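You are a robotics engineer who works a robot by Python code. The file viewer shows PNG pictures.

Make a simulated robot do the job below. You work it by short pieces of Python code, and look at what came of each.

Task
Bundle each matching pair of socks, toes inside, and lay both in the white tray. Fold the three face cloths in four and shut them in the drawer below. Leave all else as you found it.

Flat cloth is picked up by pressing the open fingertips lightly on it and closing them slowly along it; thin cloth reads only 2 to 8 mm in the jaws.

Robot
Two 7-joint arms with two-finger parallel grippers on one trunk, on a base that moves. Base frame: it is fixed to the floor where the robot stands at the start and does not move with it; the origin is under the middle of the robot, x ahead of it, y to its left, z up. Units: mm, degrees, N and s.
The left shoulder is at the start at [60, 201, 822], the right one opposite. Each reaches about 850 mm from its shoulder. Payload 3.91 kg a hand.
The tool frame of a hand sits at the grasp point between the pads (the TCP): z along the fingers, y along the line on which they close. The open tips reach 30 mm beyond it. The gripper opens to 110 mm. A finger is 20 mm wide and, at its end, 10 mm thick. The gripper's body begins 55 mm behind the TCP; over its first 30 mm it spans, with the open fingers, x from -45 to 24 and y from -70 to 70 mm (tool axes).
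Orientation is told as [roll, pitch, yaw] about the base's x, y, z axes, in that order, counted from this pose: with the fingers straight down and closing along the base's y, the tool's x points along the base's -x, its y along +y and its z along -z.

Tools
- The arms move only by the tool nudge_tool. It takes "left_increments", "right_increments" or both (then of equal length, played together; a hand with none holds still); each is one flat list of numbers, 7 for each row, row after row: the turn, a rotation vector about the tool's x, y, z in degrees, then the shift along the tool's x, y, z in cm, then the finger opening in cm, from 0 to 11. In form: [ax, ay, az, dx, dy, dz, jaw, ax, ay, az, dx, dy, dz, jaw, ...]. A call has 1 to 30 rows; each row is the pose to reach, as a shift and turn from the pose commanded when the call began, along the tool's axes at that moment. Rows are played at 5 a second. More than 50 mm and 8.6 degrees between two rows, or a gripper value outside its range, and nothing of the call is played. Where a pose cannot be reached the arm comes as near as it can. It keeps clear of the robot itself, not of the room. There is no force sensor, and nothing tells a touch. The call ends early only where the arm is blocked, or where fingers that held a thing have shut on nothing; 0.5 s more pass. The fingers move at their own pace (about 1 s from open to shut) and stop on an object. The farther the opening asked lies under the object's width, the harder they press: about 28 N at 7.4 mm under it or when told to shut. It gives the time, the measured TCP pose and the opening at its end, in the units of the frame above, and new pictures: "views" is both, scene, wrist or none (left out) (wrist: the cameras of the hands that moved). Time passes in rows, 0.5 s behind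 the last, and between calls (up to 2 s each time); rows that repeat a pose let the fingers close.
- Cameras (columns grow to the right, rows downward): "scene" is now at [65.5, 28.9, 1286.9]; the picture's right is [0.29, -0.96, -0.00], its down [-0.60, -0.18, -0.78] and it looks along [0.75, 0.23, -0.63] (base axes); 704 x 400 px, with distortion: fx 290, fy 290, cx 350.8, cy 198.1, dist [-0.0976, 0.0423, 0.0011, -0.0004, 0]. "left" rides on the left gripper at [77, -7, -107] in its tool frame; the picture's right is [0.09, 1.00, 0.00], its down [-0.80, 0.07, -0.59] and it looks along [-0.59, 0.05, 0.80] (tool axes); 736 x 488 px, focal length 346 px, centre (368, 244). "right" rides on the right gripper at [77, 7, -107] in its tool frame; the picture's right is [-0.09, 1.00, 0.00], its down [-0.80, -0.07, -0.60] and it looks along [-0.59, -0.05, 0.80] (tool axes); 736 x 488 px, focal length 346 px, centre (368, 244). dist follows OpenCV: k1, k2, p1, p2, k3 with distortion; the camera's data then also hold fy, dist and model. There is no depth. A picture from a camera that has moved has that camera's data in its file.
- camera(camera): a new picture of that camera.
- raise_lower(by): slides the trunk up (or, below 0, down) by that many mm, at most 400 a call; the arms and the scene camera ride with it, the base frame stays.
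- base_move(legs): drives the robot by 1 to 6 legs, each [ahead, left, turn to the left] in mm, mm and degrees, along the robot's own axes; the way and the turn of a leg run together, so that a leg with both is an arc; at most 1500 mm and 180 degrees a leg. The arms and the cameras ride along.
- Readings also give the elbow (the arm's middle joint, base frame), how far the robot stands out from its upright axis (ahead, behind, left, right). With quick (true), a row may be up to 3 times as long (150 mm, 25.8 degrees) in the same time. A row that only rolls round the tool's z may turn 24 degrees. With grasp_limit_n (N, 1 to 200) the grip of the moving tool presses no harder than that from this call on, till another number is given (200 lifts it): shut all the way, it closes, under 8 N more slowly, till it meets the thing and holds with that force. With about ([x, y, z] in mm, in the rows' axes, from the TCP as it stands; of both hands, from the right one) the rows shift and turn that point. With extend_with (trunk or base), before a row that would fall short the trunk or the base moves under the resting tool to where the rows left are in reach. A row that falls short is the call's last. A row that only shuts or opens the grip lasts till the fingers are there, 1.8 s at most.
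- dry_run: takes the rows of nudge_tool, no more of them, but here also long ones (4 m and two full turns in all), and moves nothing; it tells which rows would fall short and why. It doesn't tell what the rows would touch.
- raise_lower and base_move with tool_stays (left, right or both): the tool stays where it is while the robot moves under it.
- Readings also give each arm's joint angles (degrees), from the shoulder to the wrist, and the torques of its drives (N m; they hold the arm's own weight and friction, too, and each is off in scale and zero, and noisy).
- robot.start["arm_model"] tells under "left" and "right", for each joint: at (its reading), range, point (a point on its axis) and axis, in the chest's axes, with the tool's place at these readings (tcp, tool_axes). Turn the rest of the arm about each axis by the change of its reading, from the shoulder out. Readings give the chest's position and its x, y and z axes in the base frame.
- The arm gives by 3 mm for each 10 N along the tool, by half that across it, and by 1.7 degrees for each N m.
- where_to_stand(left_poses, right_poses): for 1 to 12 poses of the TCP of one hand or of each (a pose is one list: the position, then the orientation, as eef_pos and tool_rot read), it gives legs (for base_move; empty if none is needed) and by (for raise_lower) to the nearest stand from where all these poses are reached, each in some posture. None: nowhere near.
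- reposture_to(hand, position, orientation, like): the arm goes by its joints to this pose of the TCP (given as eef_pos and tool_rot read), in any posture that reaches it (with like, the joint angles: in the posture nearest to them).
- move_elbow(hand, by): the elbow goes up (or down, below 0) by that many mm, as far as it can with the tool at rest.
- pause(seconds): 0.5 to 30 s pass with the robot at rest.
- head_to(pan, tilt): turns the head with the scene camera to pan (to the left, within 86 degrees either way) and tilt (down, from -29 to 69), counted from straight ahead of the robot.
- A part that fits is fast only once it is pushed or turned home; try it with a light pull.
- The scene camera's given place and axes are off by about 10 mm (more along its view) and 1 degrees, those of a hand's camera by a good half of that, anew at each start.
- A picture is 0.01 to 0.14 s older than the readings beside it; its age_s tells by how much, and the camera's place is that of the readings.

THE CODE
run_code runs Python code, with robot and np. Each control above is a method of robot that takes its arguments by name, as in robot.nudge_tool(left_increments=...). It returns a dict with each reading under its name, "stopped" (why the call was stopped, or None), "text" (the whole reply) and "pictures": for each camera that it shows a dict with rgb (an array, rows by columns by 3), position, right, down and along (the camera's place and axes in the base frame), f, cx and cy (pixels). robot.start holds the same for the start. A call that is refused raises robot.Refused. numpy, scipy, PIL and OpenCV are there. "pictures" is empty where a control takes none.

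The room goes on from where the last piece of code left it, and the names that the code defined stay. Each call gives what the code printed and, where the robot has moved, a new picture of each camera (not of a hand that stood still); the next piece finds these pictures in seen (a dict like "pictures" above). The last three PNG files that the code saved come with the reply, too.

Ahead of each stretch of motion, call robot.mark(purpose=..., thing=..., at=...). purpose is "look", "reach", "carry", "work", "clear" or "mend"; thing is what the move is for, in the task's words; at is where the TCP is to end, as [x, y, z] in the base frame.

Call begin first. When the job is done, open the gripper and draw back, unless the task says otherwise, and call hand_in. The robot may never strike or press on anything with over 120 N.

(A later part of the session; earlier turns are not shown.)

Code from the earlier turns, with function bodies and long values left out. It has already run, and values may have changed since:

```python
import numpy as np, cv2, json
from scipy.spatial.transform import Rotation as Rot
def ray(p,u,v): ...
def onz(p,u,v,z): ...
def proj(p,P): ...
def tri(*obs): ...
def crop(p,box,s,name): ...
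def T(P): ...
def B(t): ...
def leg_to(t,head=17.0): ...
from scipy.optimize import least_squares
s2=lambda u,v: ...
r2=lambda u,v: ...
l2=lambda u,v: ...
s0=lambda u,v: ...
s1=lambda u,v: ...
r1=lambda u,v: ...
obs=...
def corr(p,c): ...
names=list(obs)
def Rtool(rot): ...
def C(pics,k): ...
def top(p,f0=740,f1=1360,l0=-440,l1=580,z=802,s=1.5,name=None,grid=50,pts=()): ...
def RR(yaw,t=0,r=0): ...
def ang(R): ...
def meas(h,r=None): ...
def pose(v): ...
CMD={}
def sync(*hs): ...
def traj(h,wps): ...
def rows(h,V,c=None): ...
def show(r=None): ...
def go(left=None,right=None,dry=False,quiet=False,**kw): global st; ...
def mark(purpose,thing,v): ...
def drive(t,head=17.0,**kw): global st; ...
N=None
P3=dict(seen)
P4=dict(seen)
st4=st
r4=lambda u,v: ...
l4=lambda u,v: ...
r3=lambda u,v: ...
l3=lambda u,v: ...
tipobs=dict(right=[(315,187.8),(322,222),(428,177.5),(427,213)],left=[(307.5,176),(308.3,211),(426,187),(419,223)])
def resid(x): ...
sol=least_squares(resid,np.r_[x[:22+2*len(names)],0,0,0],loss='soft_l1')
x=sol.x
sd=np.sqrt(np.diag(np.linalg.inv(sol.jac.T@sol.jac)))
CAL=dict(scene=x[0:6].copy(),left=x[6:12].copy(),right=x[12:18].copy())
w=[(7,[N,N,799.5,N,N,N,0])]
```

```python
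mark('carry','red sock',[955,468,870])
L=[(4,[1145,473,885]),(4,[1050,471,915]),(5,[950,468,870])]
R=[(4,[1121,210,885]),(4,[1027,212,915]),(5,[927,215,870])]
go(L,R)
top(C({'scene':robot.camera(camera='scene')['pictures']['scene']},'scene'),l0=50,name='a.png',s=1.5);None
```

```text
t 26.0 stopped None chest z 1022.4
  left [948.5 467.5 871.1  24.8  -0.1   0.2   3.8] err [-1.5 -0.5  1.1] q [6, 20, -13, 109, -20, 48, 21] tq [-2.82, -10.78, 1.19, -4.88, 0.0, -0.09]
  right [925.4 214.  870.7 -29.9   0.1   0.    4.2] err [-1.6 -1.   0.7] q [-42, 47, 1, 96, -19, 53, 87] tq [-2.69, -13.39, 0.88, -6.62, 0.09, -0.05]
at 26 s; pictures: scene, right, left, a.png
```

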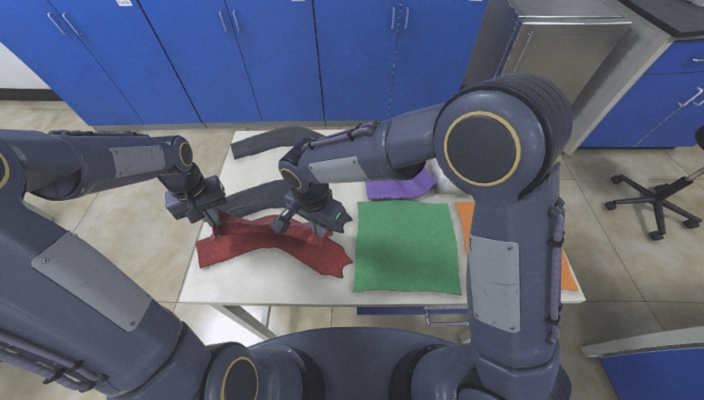

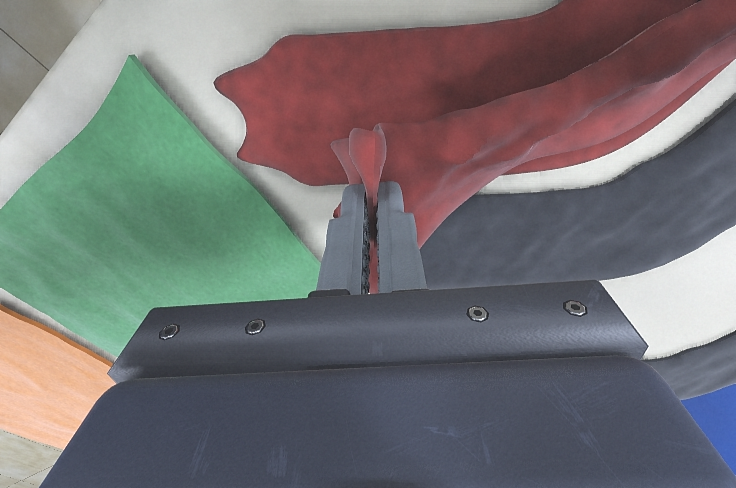

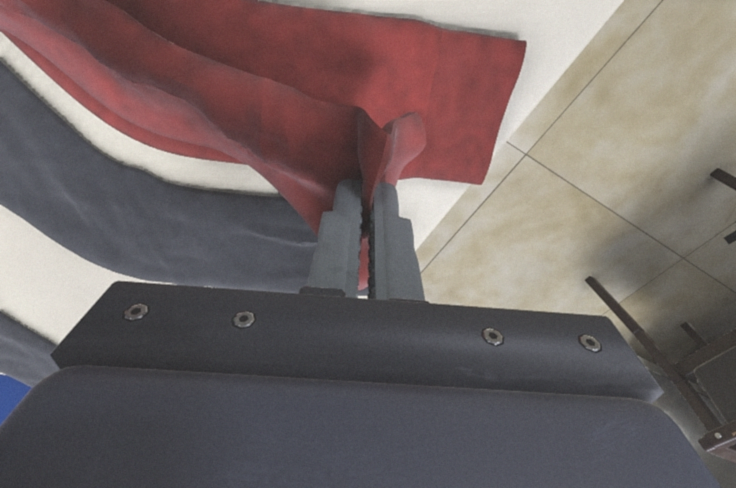

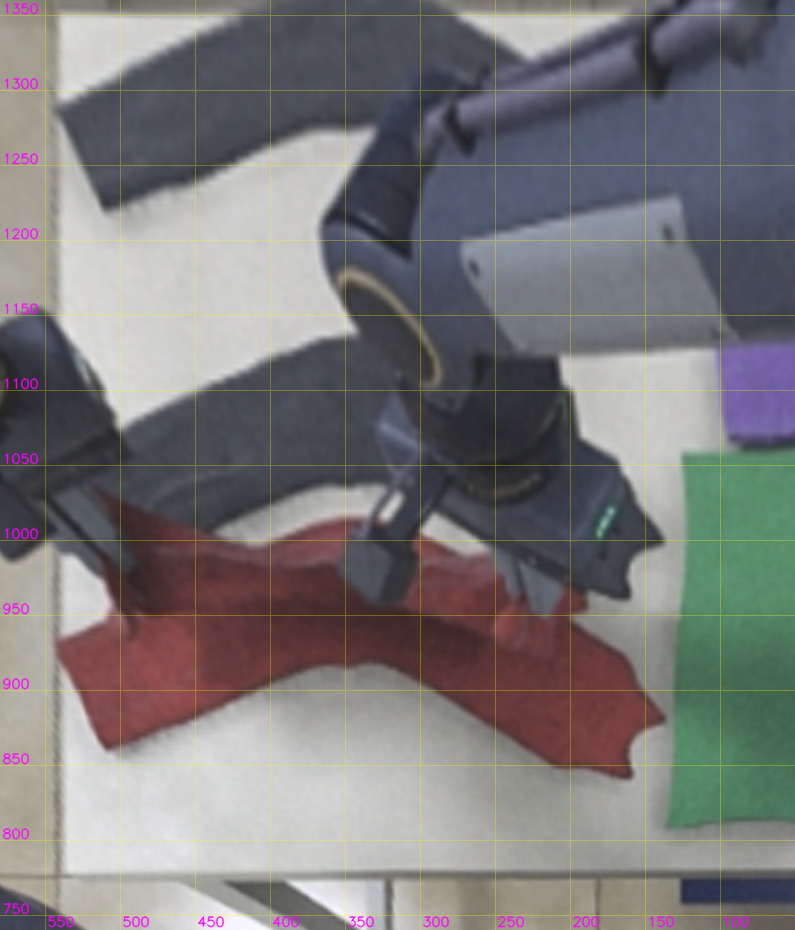

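```python
def snap():
    return {k:corr(robot.camera(camera=k)['pictures'][k],CAL[k]) for k in ('scene','left','right')}
Q=snap(); show()
crop(Q['scene'],(180,180,380,300),7,'a.png')
crop(Q['right'],(320,0,736,270),3.2,'b.png')
crop(Q['left'],(0,0,440,270),3.2,'c.png')
```

```text
t 26.0 stopped None chest z 1022.4
  left [948.5 467.5 871.1  24.8  -0.1   0.2   3.8] err [-1.5 -0.5  1.1] q [6, 20, -13, 109, -20, 48, 21] tq [-2.82, -10.78, 1.19, -4.88, 0.0, -0.09]
  right [925.4 214.  870.7 -29.9   0.1   0.    4.2] err [-1.6 -1.   0.7] q [-42, 47, 1, 96, -19, 53, 87] tq [-2.69, -13.39, 0.88, -6.62, 0.09, -0.05]
at 26 s; pictures: a.png, b.png, c.png
```

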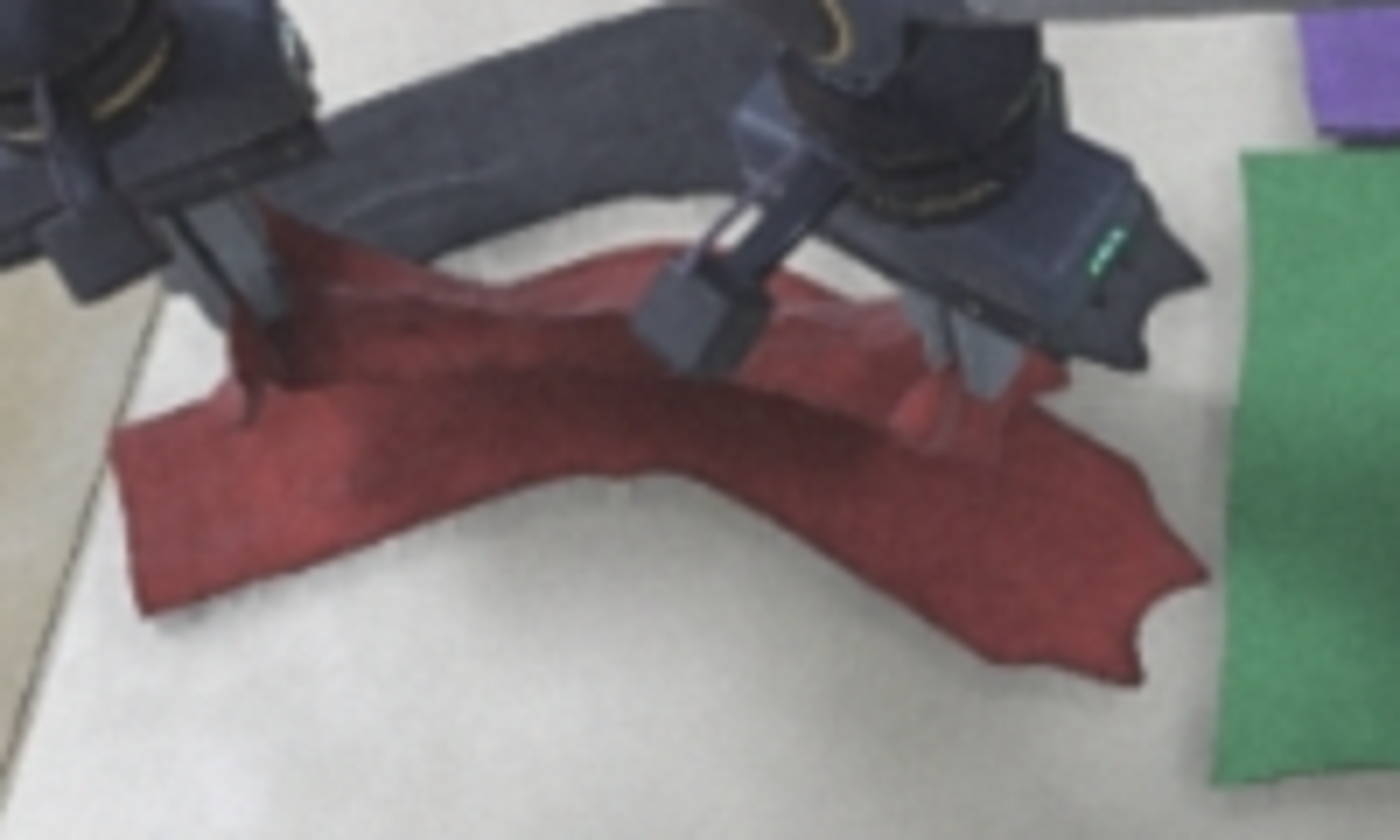

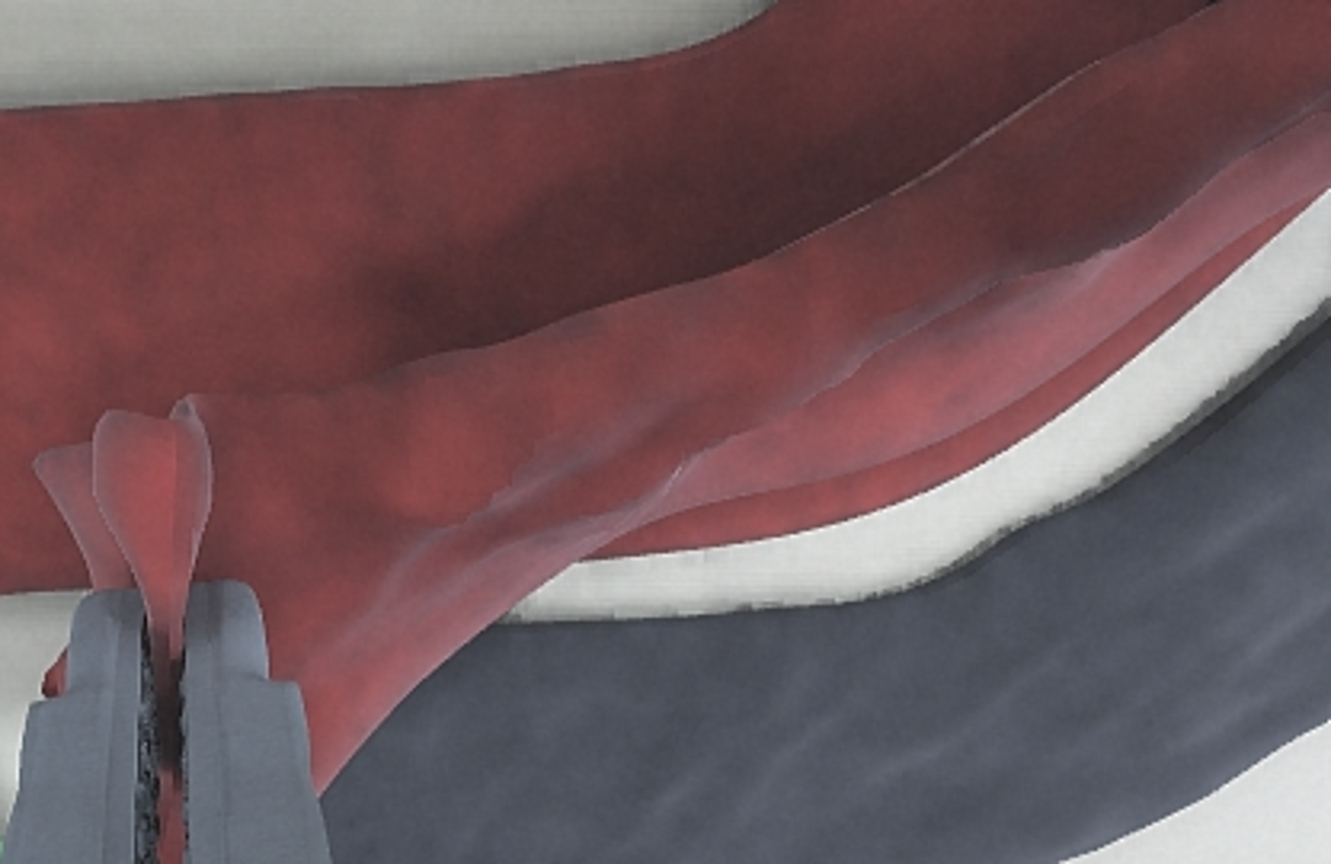

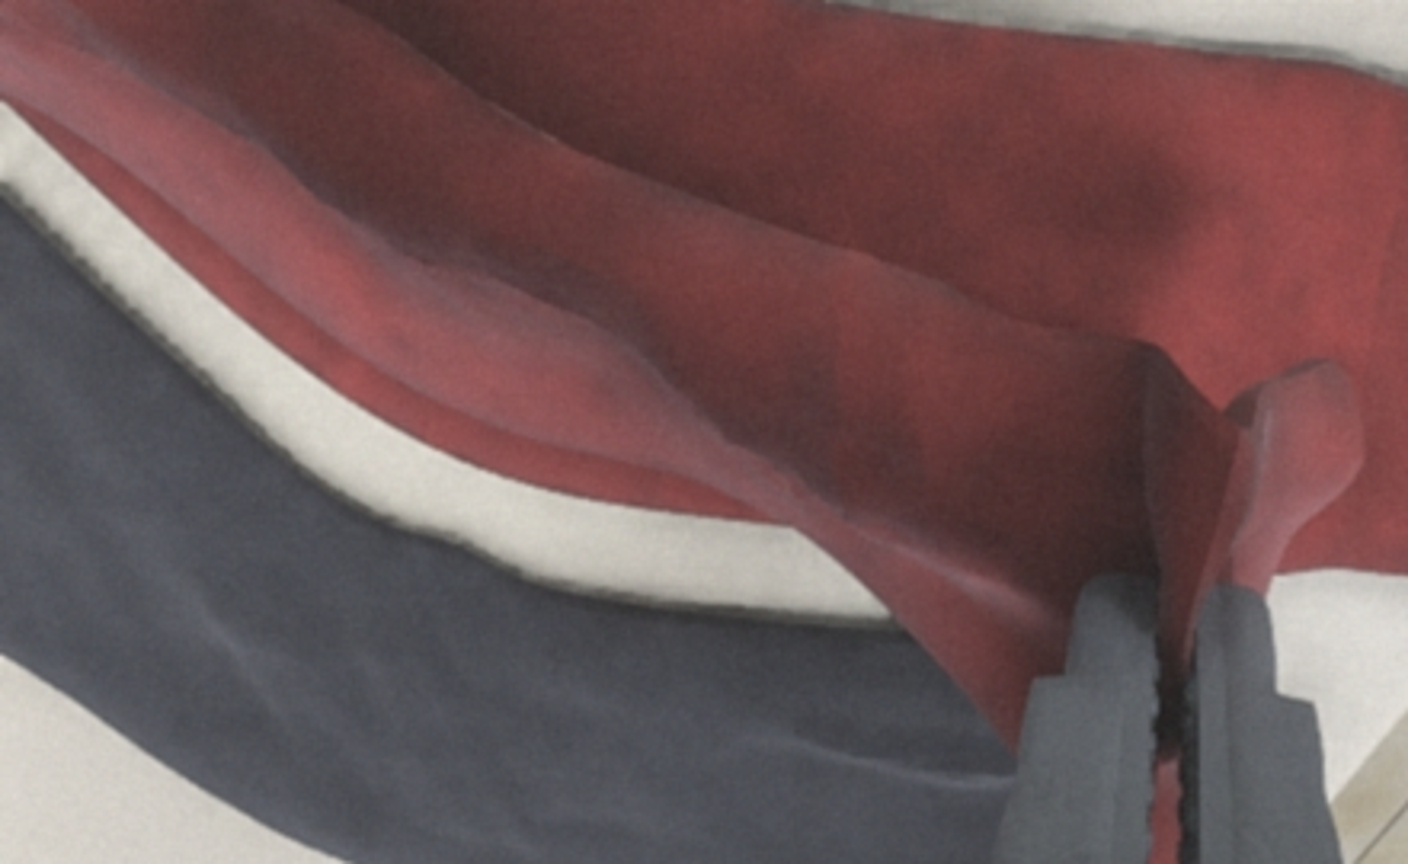

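```python
mark('carry','red sock',[926,467,806])
go([(4,[929,474,828]),(3,[926,467,805])],[(4,[906,209,828]),(3,[904,218,805.5])])
```

```text
t 27.9 stopped None chest z 1022.4
  left [924.8 466.6 806.4  24.8  -0.    0.2   3.8] err [-1.2 -0.4  1.4] q [8, 26, -15, 115, -23, 34, 22] tq [-3.4, -11.06, 1.02, -2.91, 0.03, -0.11]
  right [902.2 216.9 806.4 -29.9   0.1  -0.1   4.2] err [-1.8 -1.1  0.9] q [-44, 54, -1, 101, -21, 42, 90] tq [-3.05, -14.37, 0.26, -6.14, 0.05, -0.15]
at 28 s; pictures: scene, right, left
```

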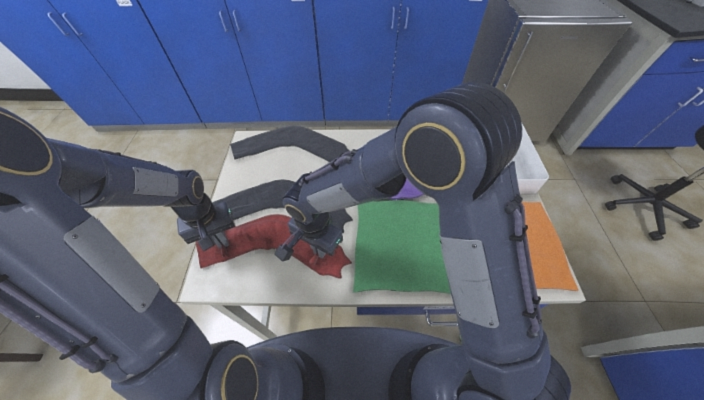

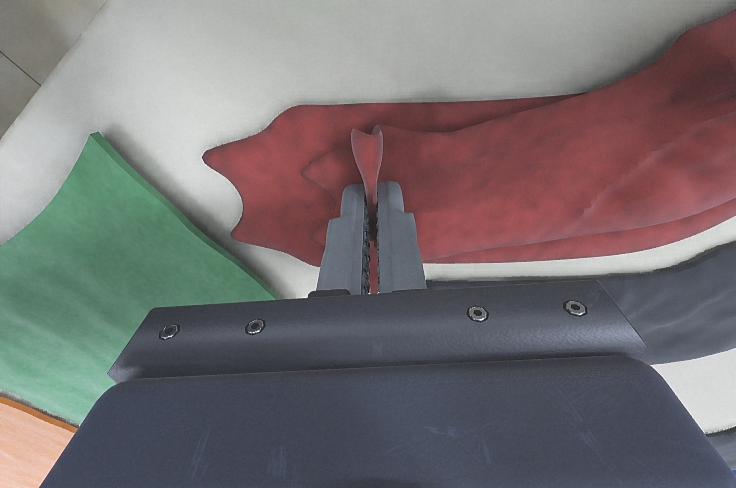

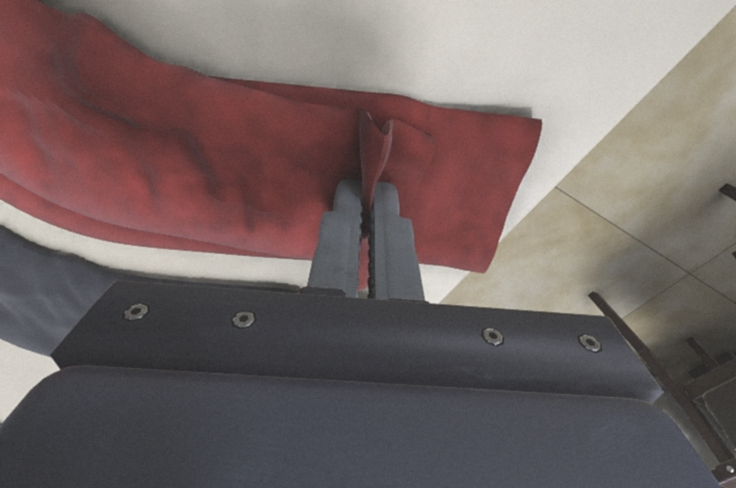

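```python
mark('clear','red sock',[917,487,845])
def spread(h,d,z,jaw=50,n=5,up=40):
    c=CMD[h].copy(); V=[]
    for i in range(1,n+2):
        v=c.copy(); v[:2]+=np.array(d)*np.clip((i-1)/n,0,1); v[2]=z; v[6]=6+(jaw-6)*min(i/n,1); V.append(v)
    for k in (.12,.55,1):
        w=v.copy(); w[2]=z+up*k; V.append(w)
    return np.array(V)
go(spread('left',(-9.3,20),803.3),spread('right',(-11,-19),803.8))
```

```text
t 30.5 stopped None chest z 1021.5
  left [915.2 486.8 844.4  25.1  -0.    0.   49.9] err [-1.5 -0.2  1.1] q [10, 19, -14, 115, -21, 41, 17] tq [-2.92, -10.75, 1.29, -3.44, 0.05, 0.06]
  right [891.3 198.5 844.5 -29.9  -0.   -0.3  49.8] err [-1.7 -0.5  0.7] q [-43, 46, 0, 104, -21, 46, 90] tq [-2.92, -12.38, 0.37, -5.97, -0.04, -0.08]
at 31 s; pictures: scene, right, left
```

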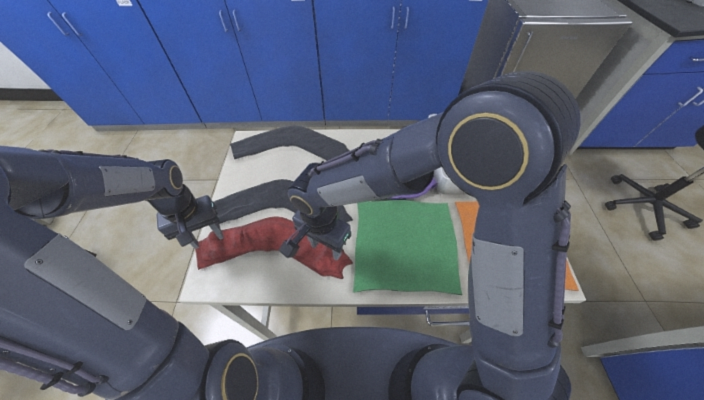

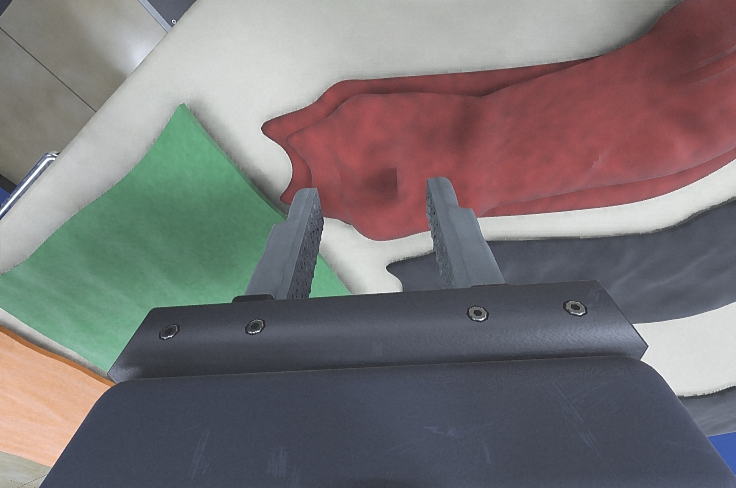

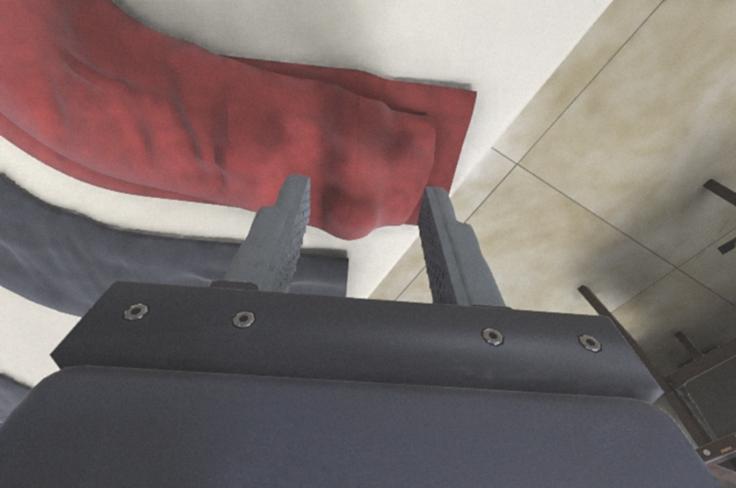

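```python
Q=snap()
top(Q['right'],800,1030,110,380,z=804,s=4,grid=20,name='a.png');top(Q['left'],830,1040,300,570,z=804,s=4,grid=20,name='b.png');None
```

```text
at 31 s; pictures: a.png, b.png
```

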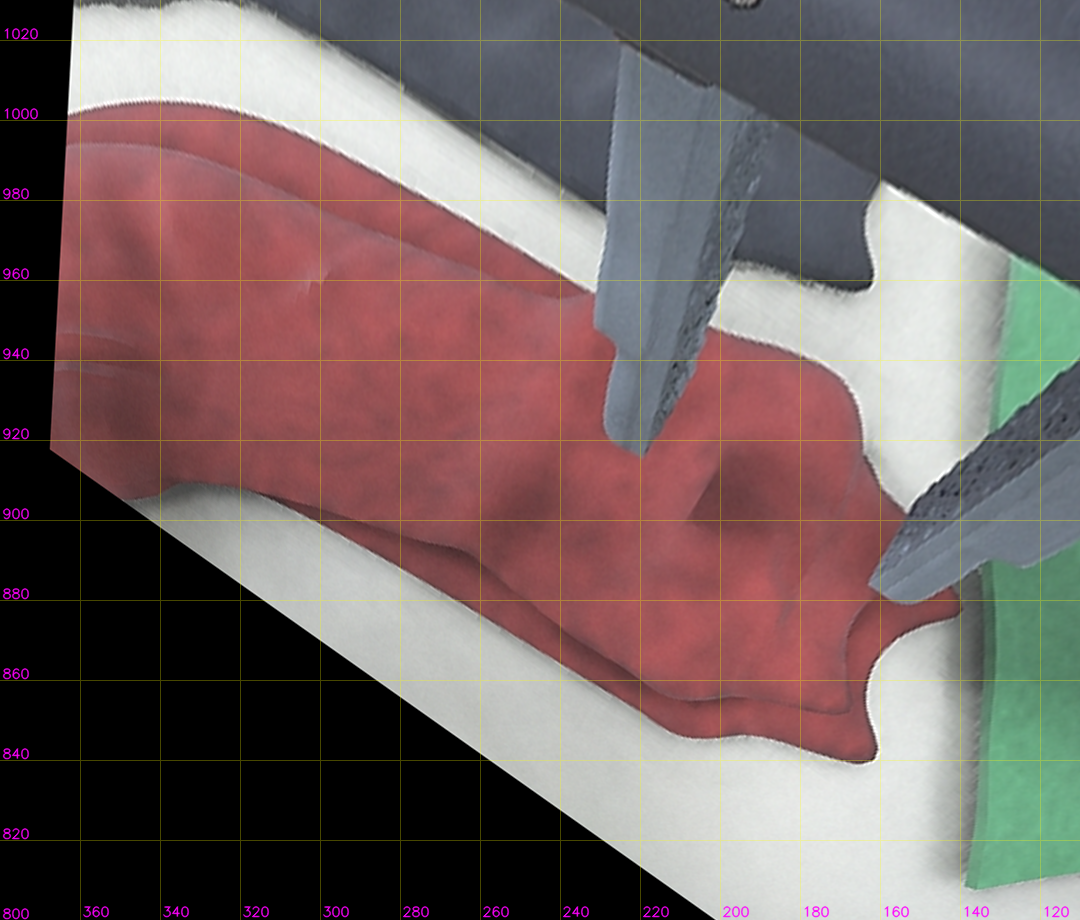

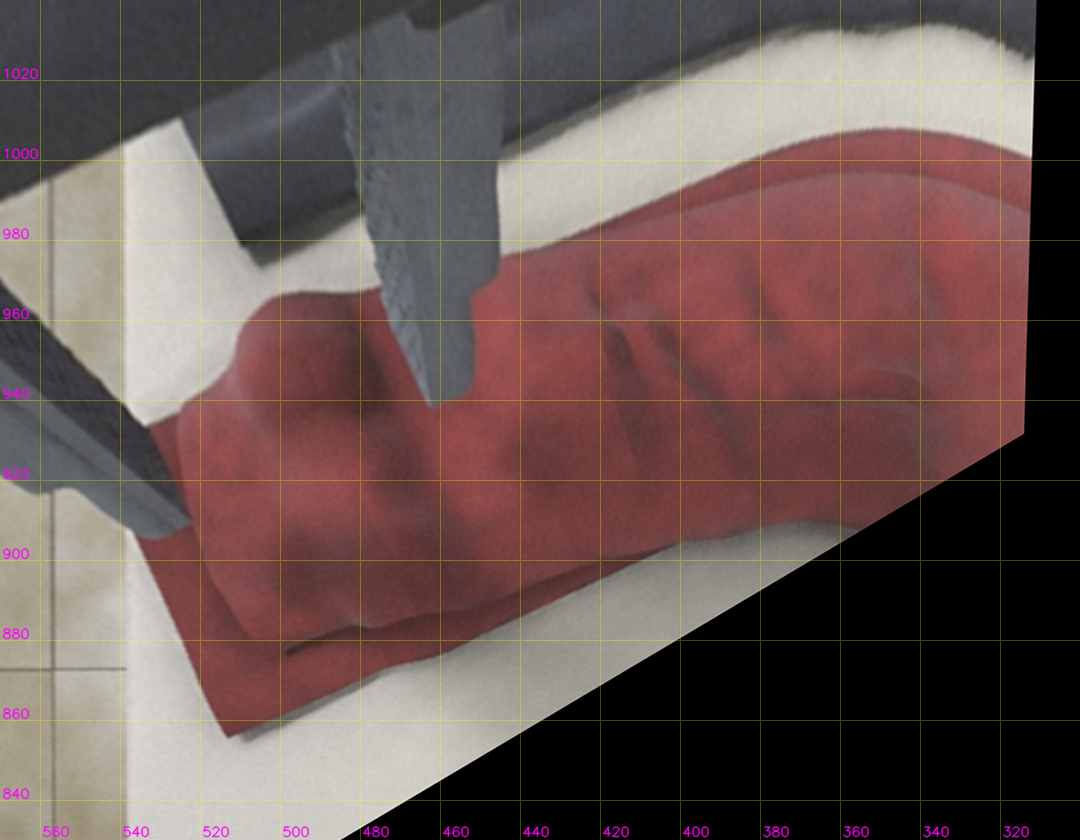

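```python
def pinch_rows(h,d,z=None,n=6,r=None):
    c=CMD[h].copy(); V=[]
    for i in range(1,n+2):
        v=c.copy(); k=np.clip((i-.6)/n,0,1); v[:2]+=np.array(d)*k; v[6]=c[6]*max(1-i/n,0)
        if z is not None: v[2]=c[2]+(z-c[2])*k
        if r is not None: v[5]=c[5]+(r-c[5])*k
        V.append(v)
    return np.array(V)
def then(h,V,f):
    c=CMD[h].copy(); CMD[h]=V[-1].copy()
    try: W=f()
    finally: CMD[h]=c
    return np.vstack([V,W])
mark('reach','toes of the red socks',[895,214,802])
V=traj('right',[(5,[883,192,799.5,-30,0,1.7,56]),(1,[])])
V=then('right',V,lambda:pinch_rows('right',(12,21),z=800.5,r=0))
go([(9,[905,590,860,25,0,0,50])],V)
```

```text
t 34.0 stopped None chest z 1021.6
  left [903.8 589.6 861.1  25.1  -0.   -0.1  49.9] err [-1.2 -0.4  1.1] q [23, 18, -15, 104, -15, 47, -3] tq [-2.27, -12.01, 1.09, -4.56, 0.08, -0.09]
  right [894.4 213.  804.  -29.9  -0.1   0.3   7.2] err [-0.6 -0.   3.5] q [-44, 53, -1, 103, -21, 40, 91] tq [-2.31, -10.84, 0.26, -4.29, 0.03, 0.0]
at 34 s; pictures: scene, right, left
```

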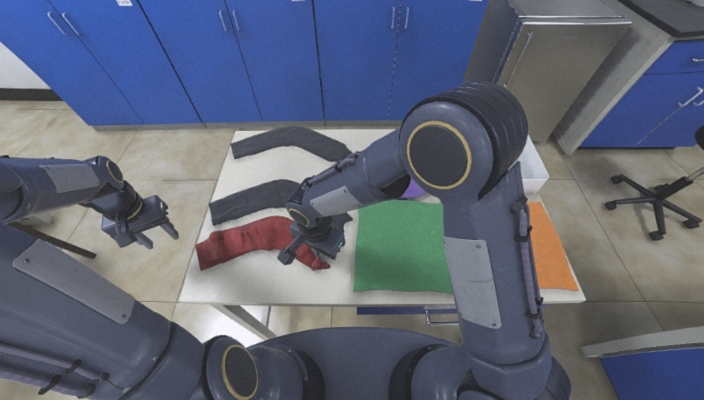

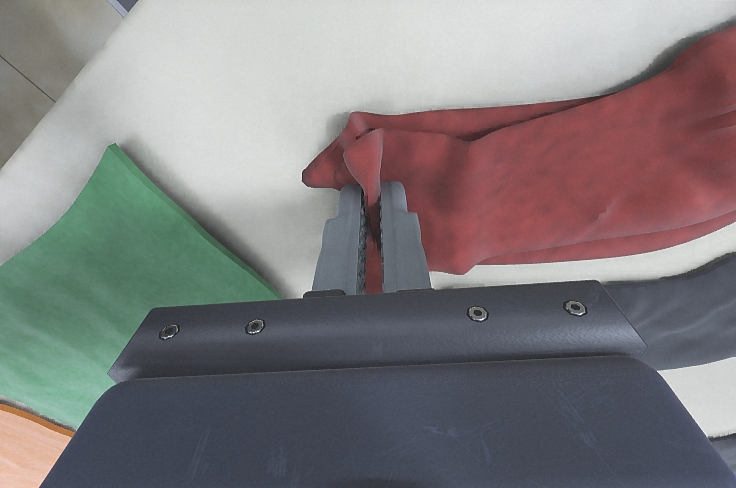

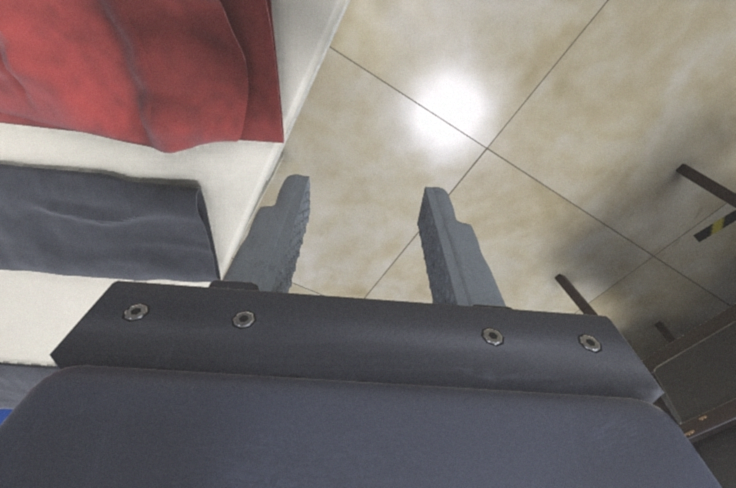

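```python
mark('work','toes of the red socks',[922,290,872])
go(right=[(3,[905,238,848,-24,0,-4]),(3,[923,292,873,-15,0,-9])])
Q=snap(); crop(Q['scene'],(180,180,380,300),6,'a.png')
```

```text
t 35.6 stopped None chest z 1021.5
  left [903.8 589.7 861.1  25.1  -0.    0.   49.9] err [-1.2 -0.3  1.1] q [23, 18, -15, 104, -15, 47, -3] tq [-2.37, -11.83, 1.25, -4.62, 0.11, 0.01]
  right [921.5 291.7 874.3 -15.   -0.   -9.2   6.8] err [-1.5 -0.3  1.3] q [-49, 61, 4, 73, -20, 72, 78] tq [-3.15, -17.11, 0.85, -7.29, 0.06, 0.04]
at 36 s; pictures: scene, right, a.png
```

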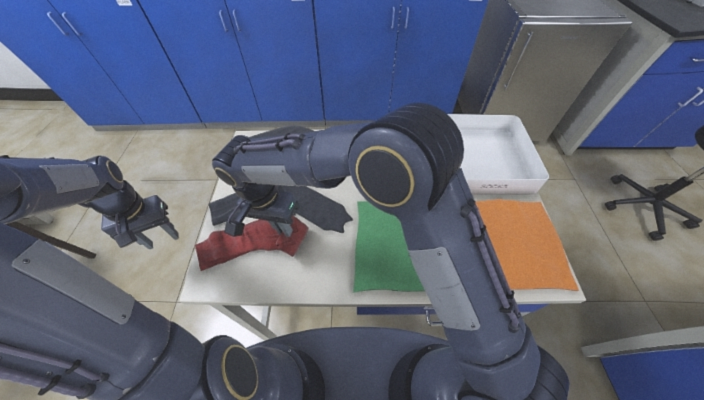

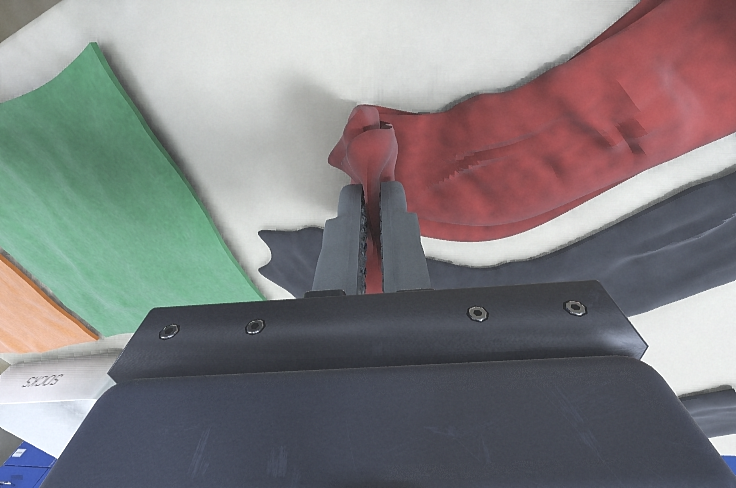

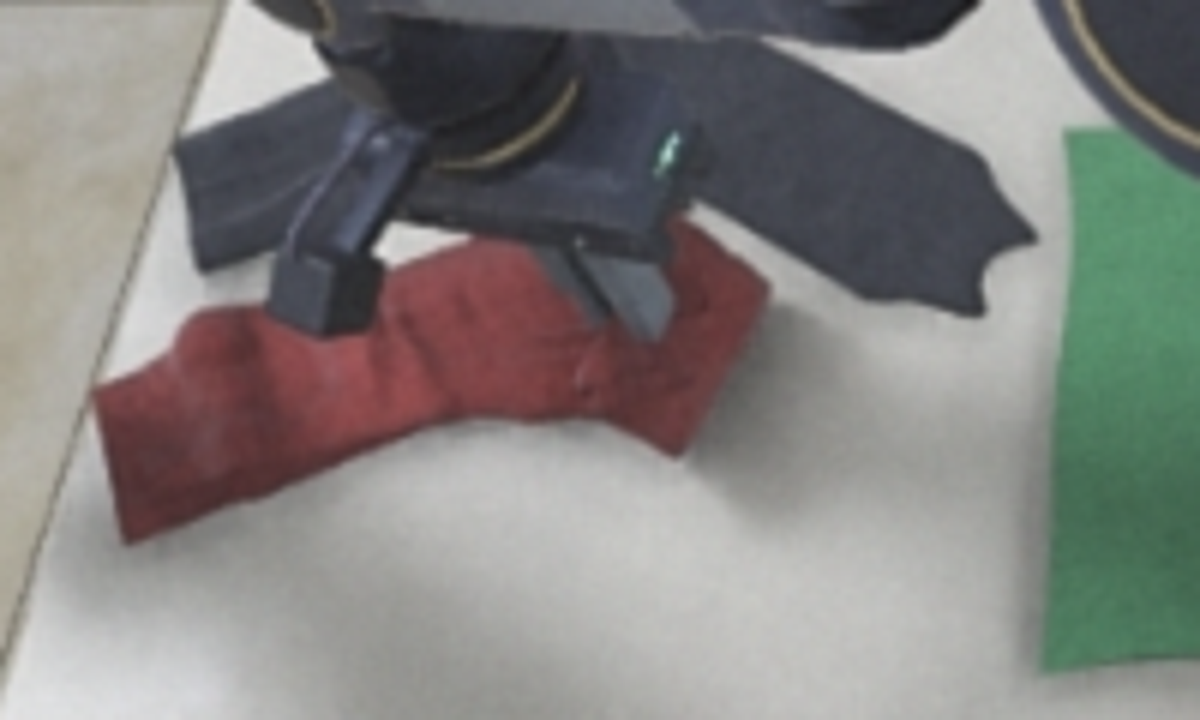

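```python
mark('work','toes of the red socks',[950,366,815])
w=[(3,[942,345,852,-6,0,-13]),(3,[951,366,814,0,0,-15])]
go(right=w,dry=True); go(right=w)
Q=snap(); crop(Q['scene'],(180,180,380,300),6,'a.png')
```

```text
right 6 rows, max step [26.8  4.2]
every row is in reach
t 37.5 stopped None chest z 1021.6
  left [903.8 589.5 861.2  25.1  -0.    0.   49.9] err [-1.2 -0.5  1.2] q [23, 18, -15, 104, -15, 47, -3] tq [-2.46, -11.2, 0.69, -4.82, 0.1, -0.02]
  right [949.8 365.3 815.1   0.   -0.1 -15.2   6.8] err [-1.2 -0.7  1.1] q [-52, 84, 5, 42, -24, 84, 63] tq [-3.09, -19.62, 0.34, -7.62, -0.23, 0.03]
at 37 s; pictures: scene, right, a.png
```

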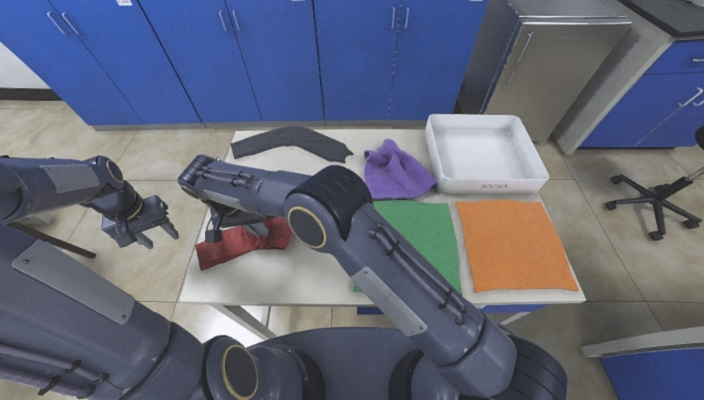

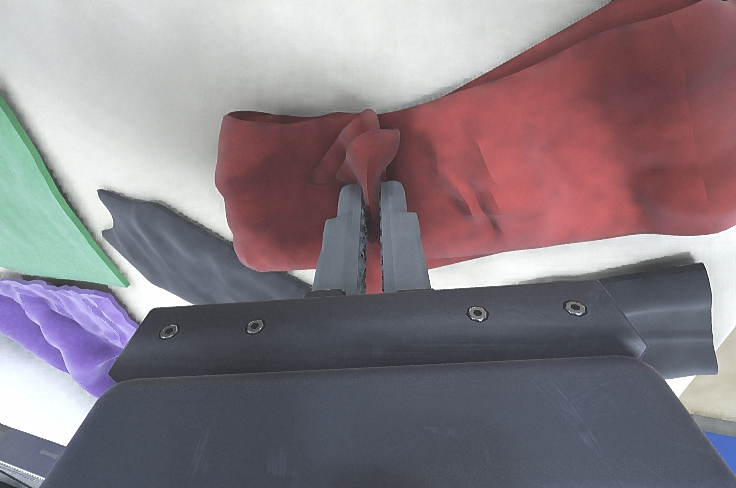

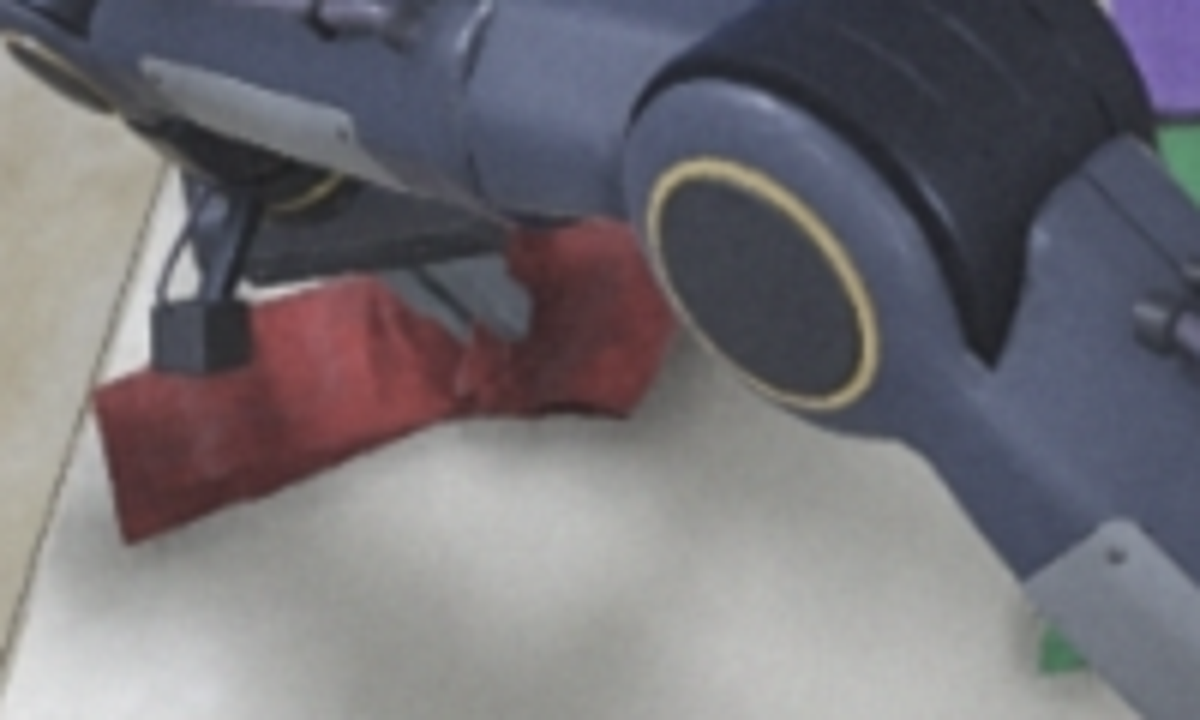

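```python
mark('clear','toes of the red socks',[930,30,900])
R=[(3,[951,368,816,0,0,-15,32]),(3,[950,372,868,0,0,-12,34]),(5,[940,200,900,0,0,-3,80]),(5,[930,30,900,0,0,0,110])]
L=[(8,[]),(8,[910,496,835,25,0,0,50])]
go(L,R)
Q=snap(); top(Q['scene'],800,1060,200,570,z=810,s=3,grid=20,name='a.png');top(Q['left'],830,1040,300,570,z=803,s=4,grid=20,name='b.png');None
```

```text
t 41.6 stopped None chest z 1022.2
  left [908.3 495.8 836.4  25.1  -0.    0.   49.9] err [-1.7 -0.2  1.4] q [12, 19, -15, 115, -21, 39, 15] tq [-2.17, -10.89, 1.34, -3.93, 0.09, -0.07]
  right [928.3  29.3 901.   -0.2  -0.   -0.2 108.4] err [-1.7 -0.7  1. ] q [-19, 25, 5, 113, -26, 53, 41] tq [-2.89, -9.43, 0.45, -6.39, 0.01, 0.01]
at 42 s; pictures: scene, right, left, a.png, b.png
```

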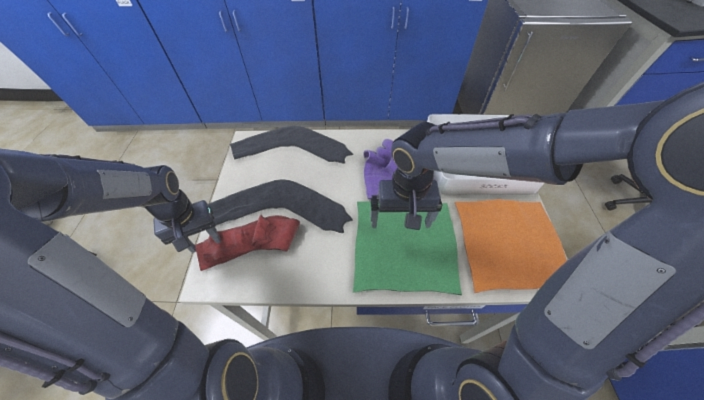

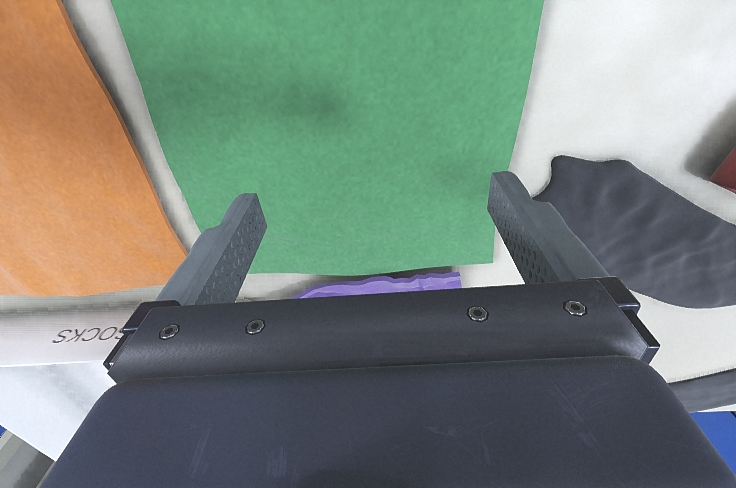

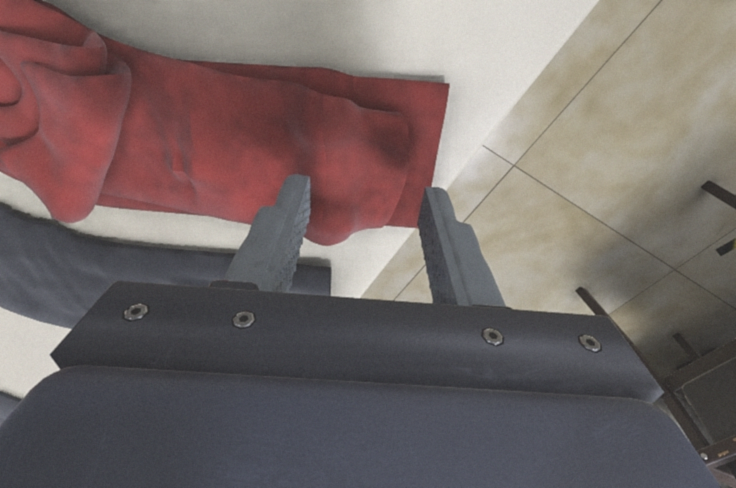

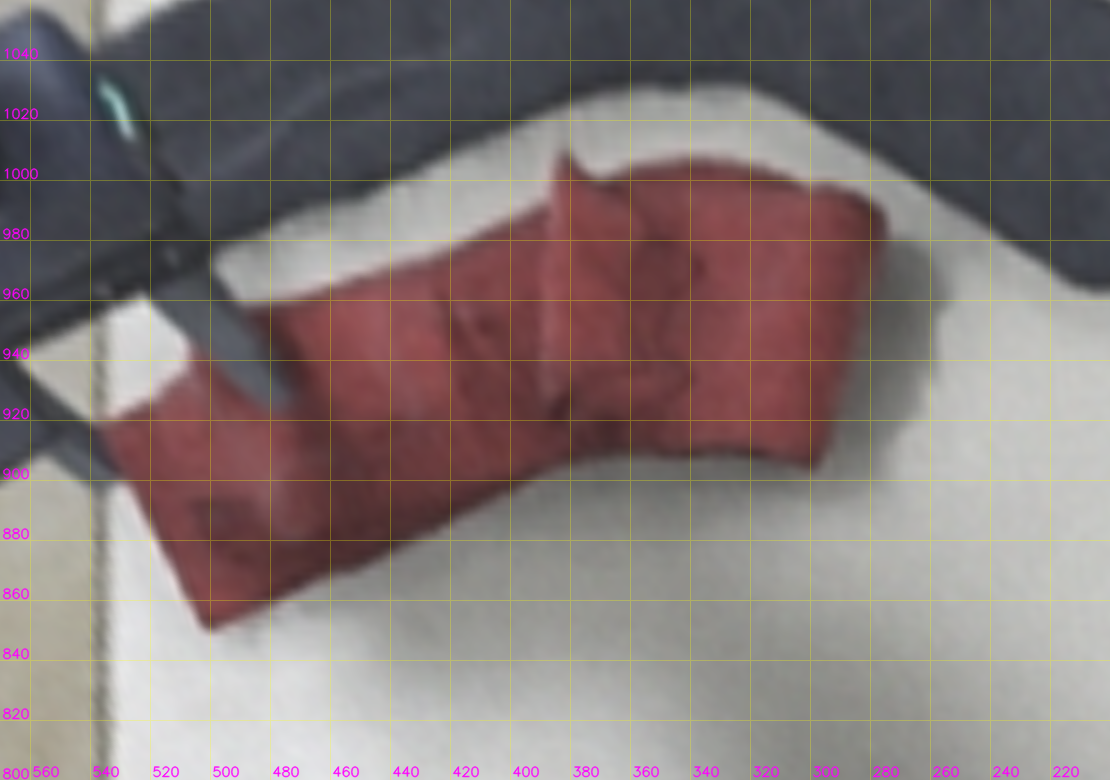

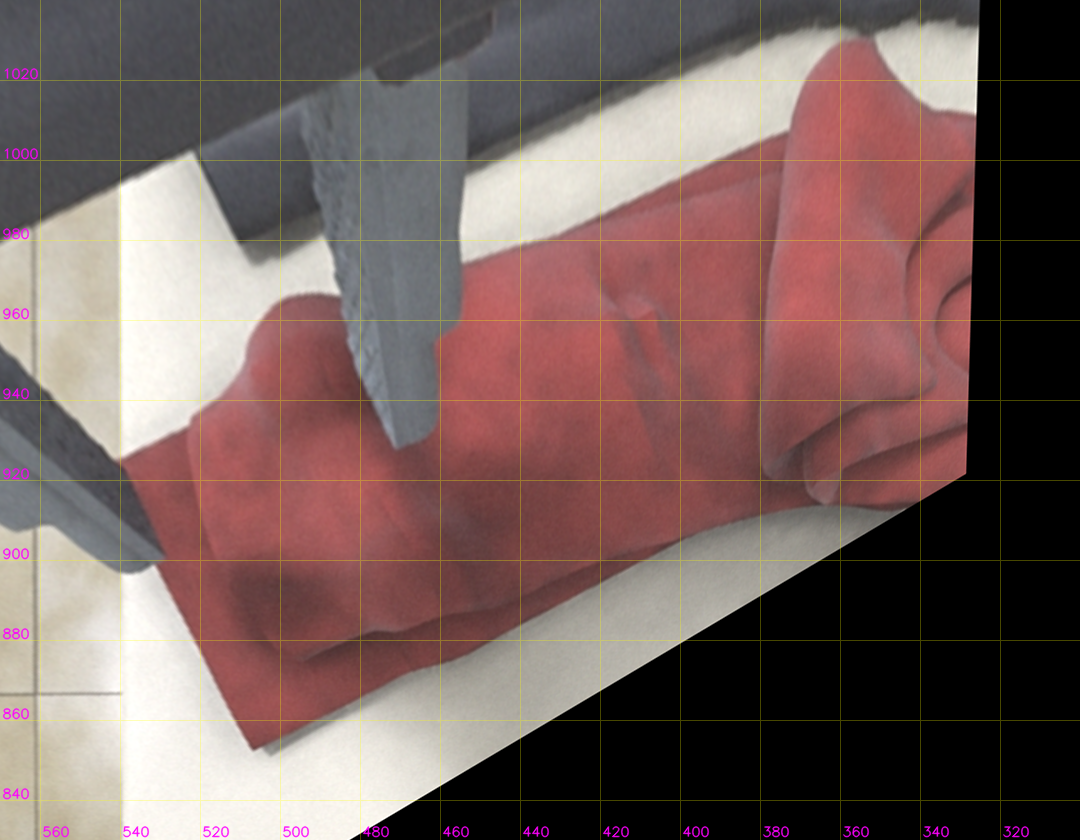

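```python
mark('reach','cuffs of the red socks',[913,477,802])
V=traj('left',[(5,[905,495,799,25,0,-2,46]),(1,[])])
V=then('left',V,lambda:pinch_rows('left',(8,-17),z=800,r=0,n=5))
go(V)
```

```text
t 44.5 stopped None chest z 1022.2
  left [912.3 478.2 804.5  25.2   0.2  -0.2   7.2] err [-0.7  0.2  4.5] q [10, 25, -16, 117, -21, 32, 18] tq [-1.36, -7.96, 0.7, -1.6, 0.12, -0.25]
  right [928.3  28.9 900.9  -0.2  -0.   -0.1 108.4] err [-1.7 -1.1  0.9] q [-19, 25, 5, 113, -26, 53, 41] tq [-2.83, -9.01, 0.92, -6.71, 0.07, -0.07]
at 44 s; pictures: scene, left
```

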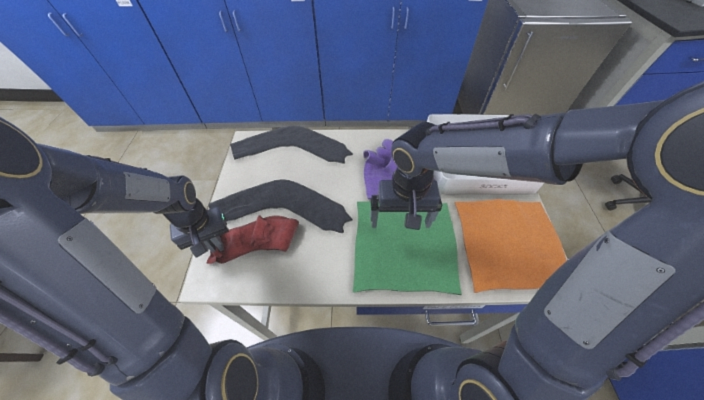

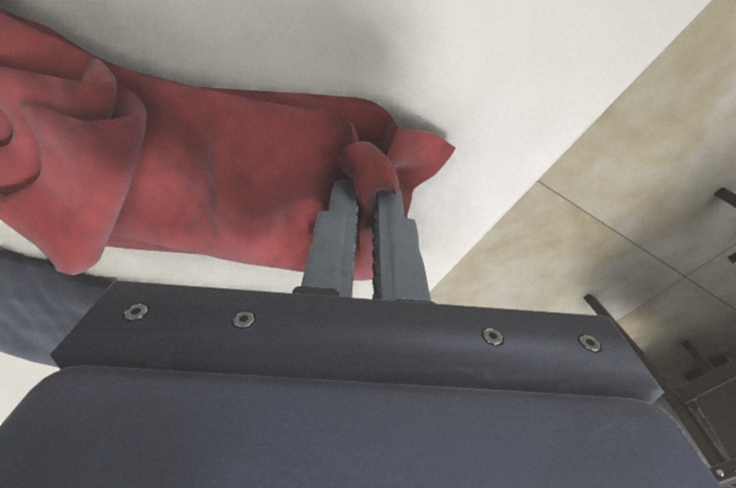

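```python
mark('work','cuffs of the red socks',[955,316,836])
w=[(3,[920,452,850,20,0,8]),(3,[936,398,882,12,0,18]),(3,[950,342,866,4,0,29]),(3,[955,316,836,0,0,36])]
go(w,dry=True); go(w)
Q=snap(); crop(Q['scene'],(200,180,380,300),7,'a.png')
```

```text
left 12 rows, max step [25.1  4.8]
every row is in reach
t 47.4 stopped None chest z 1022.2
  left [953.6 315.3 836.7   0.2  -0.1  35.8   6.6] err [-1.4 -0.7  0.7] q [-33, 47, -14, 108, -47, 62, 59] tq [-3.82, -12.53, 0.41, -2.94, -0.26, 0.45]
  right [928.4  28.1 901.   -0.2  -0.   -0.1 108.4] err [-1.6 -1.9  1. ] q [-18, 25, 5, 113, -26, 53, 41] tq [-3.17, -9.36, 0.96, -6.57, 0.1, -0.08]
at 48 s; pictures: scene, left, a.png
```

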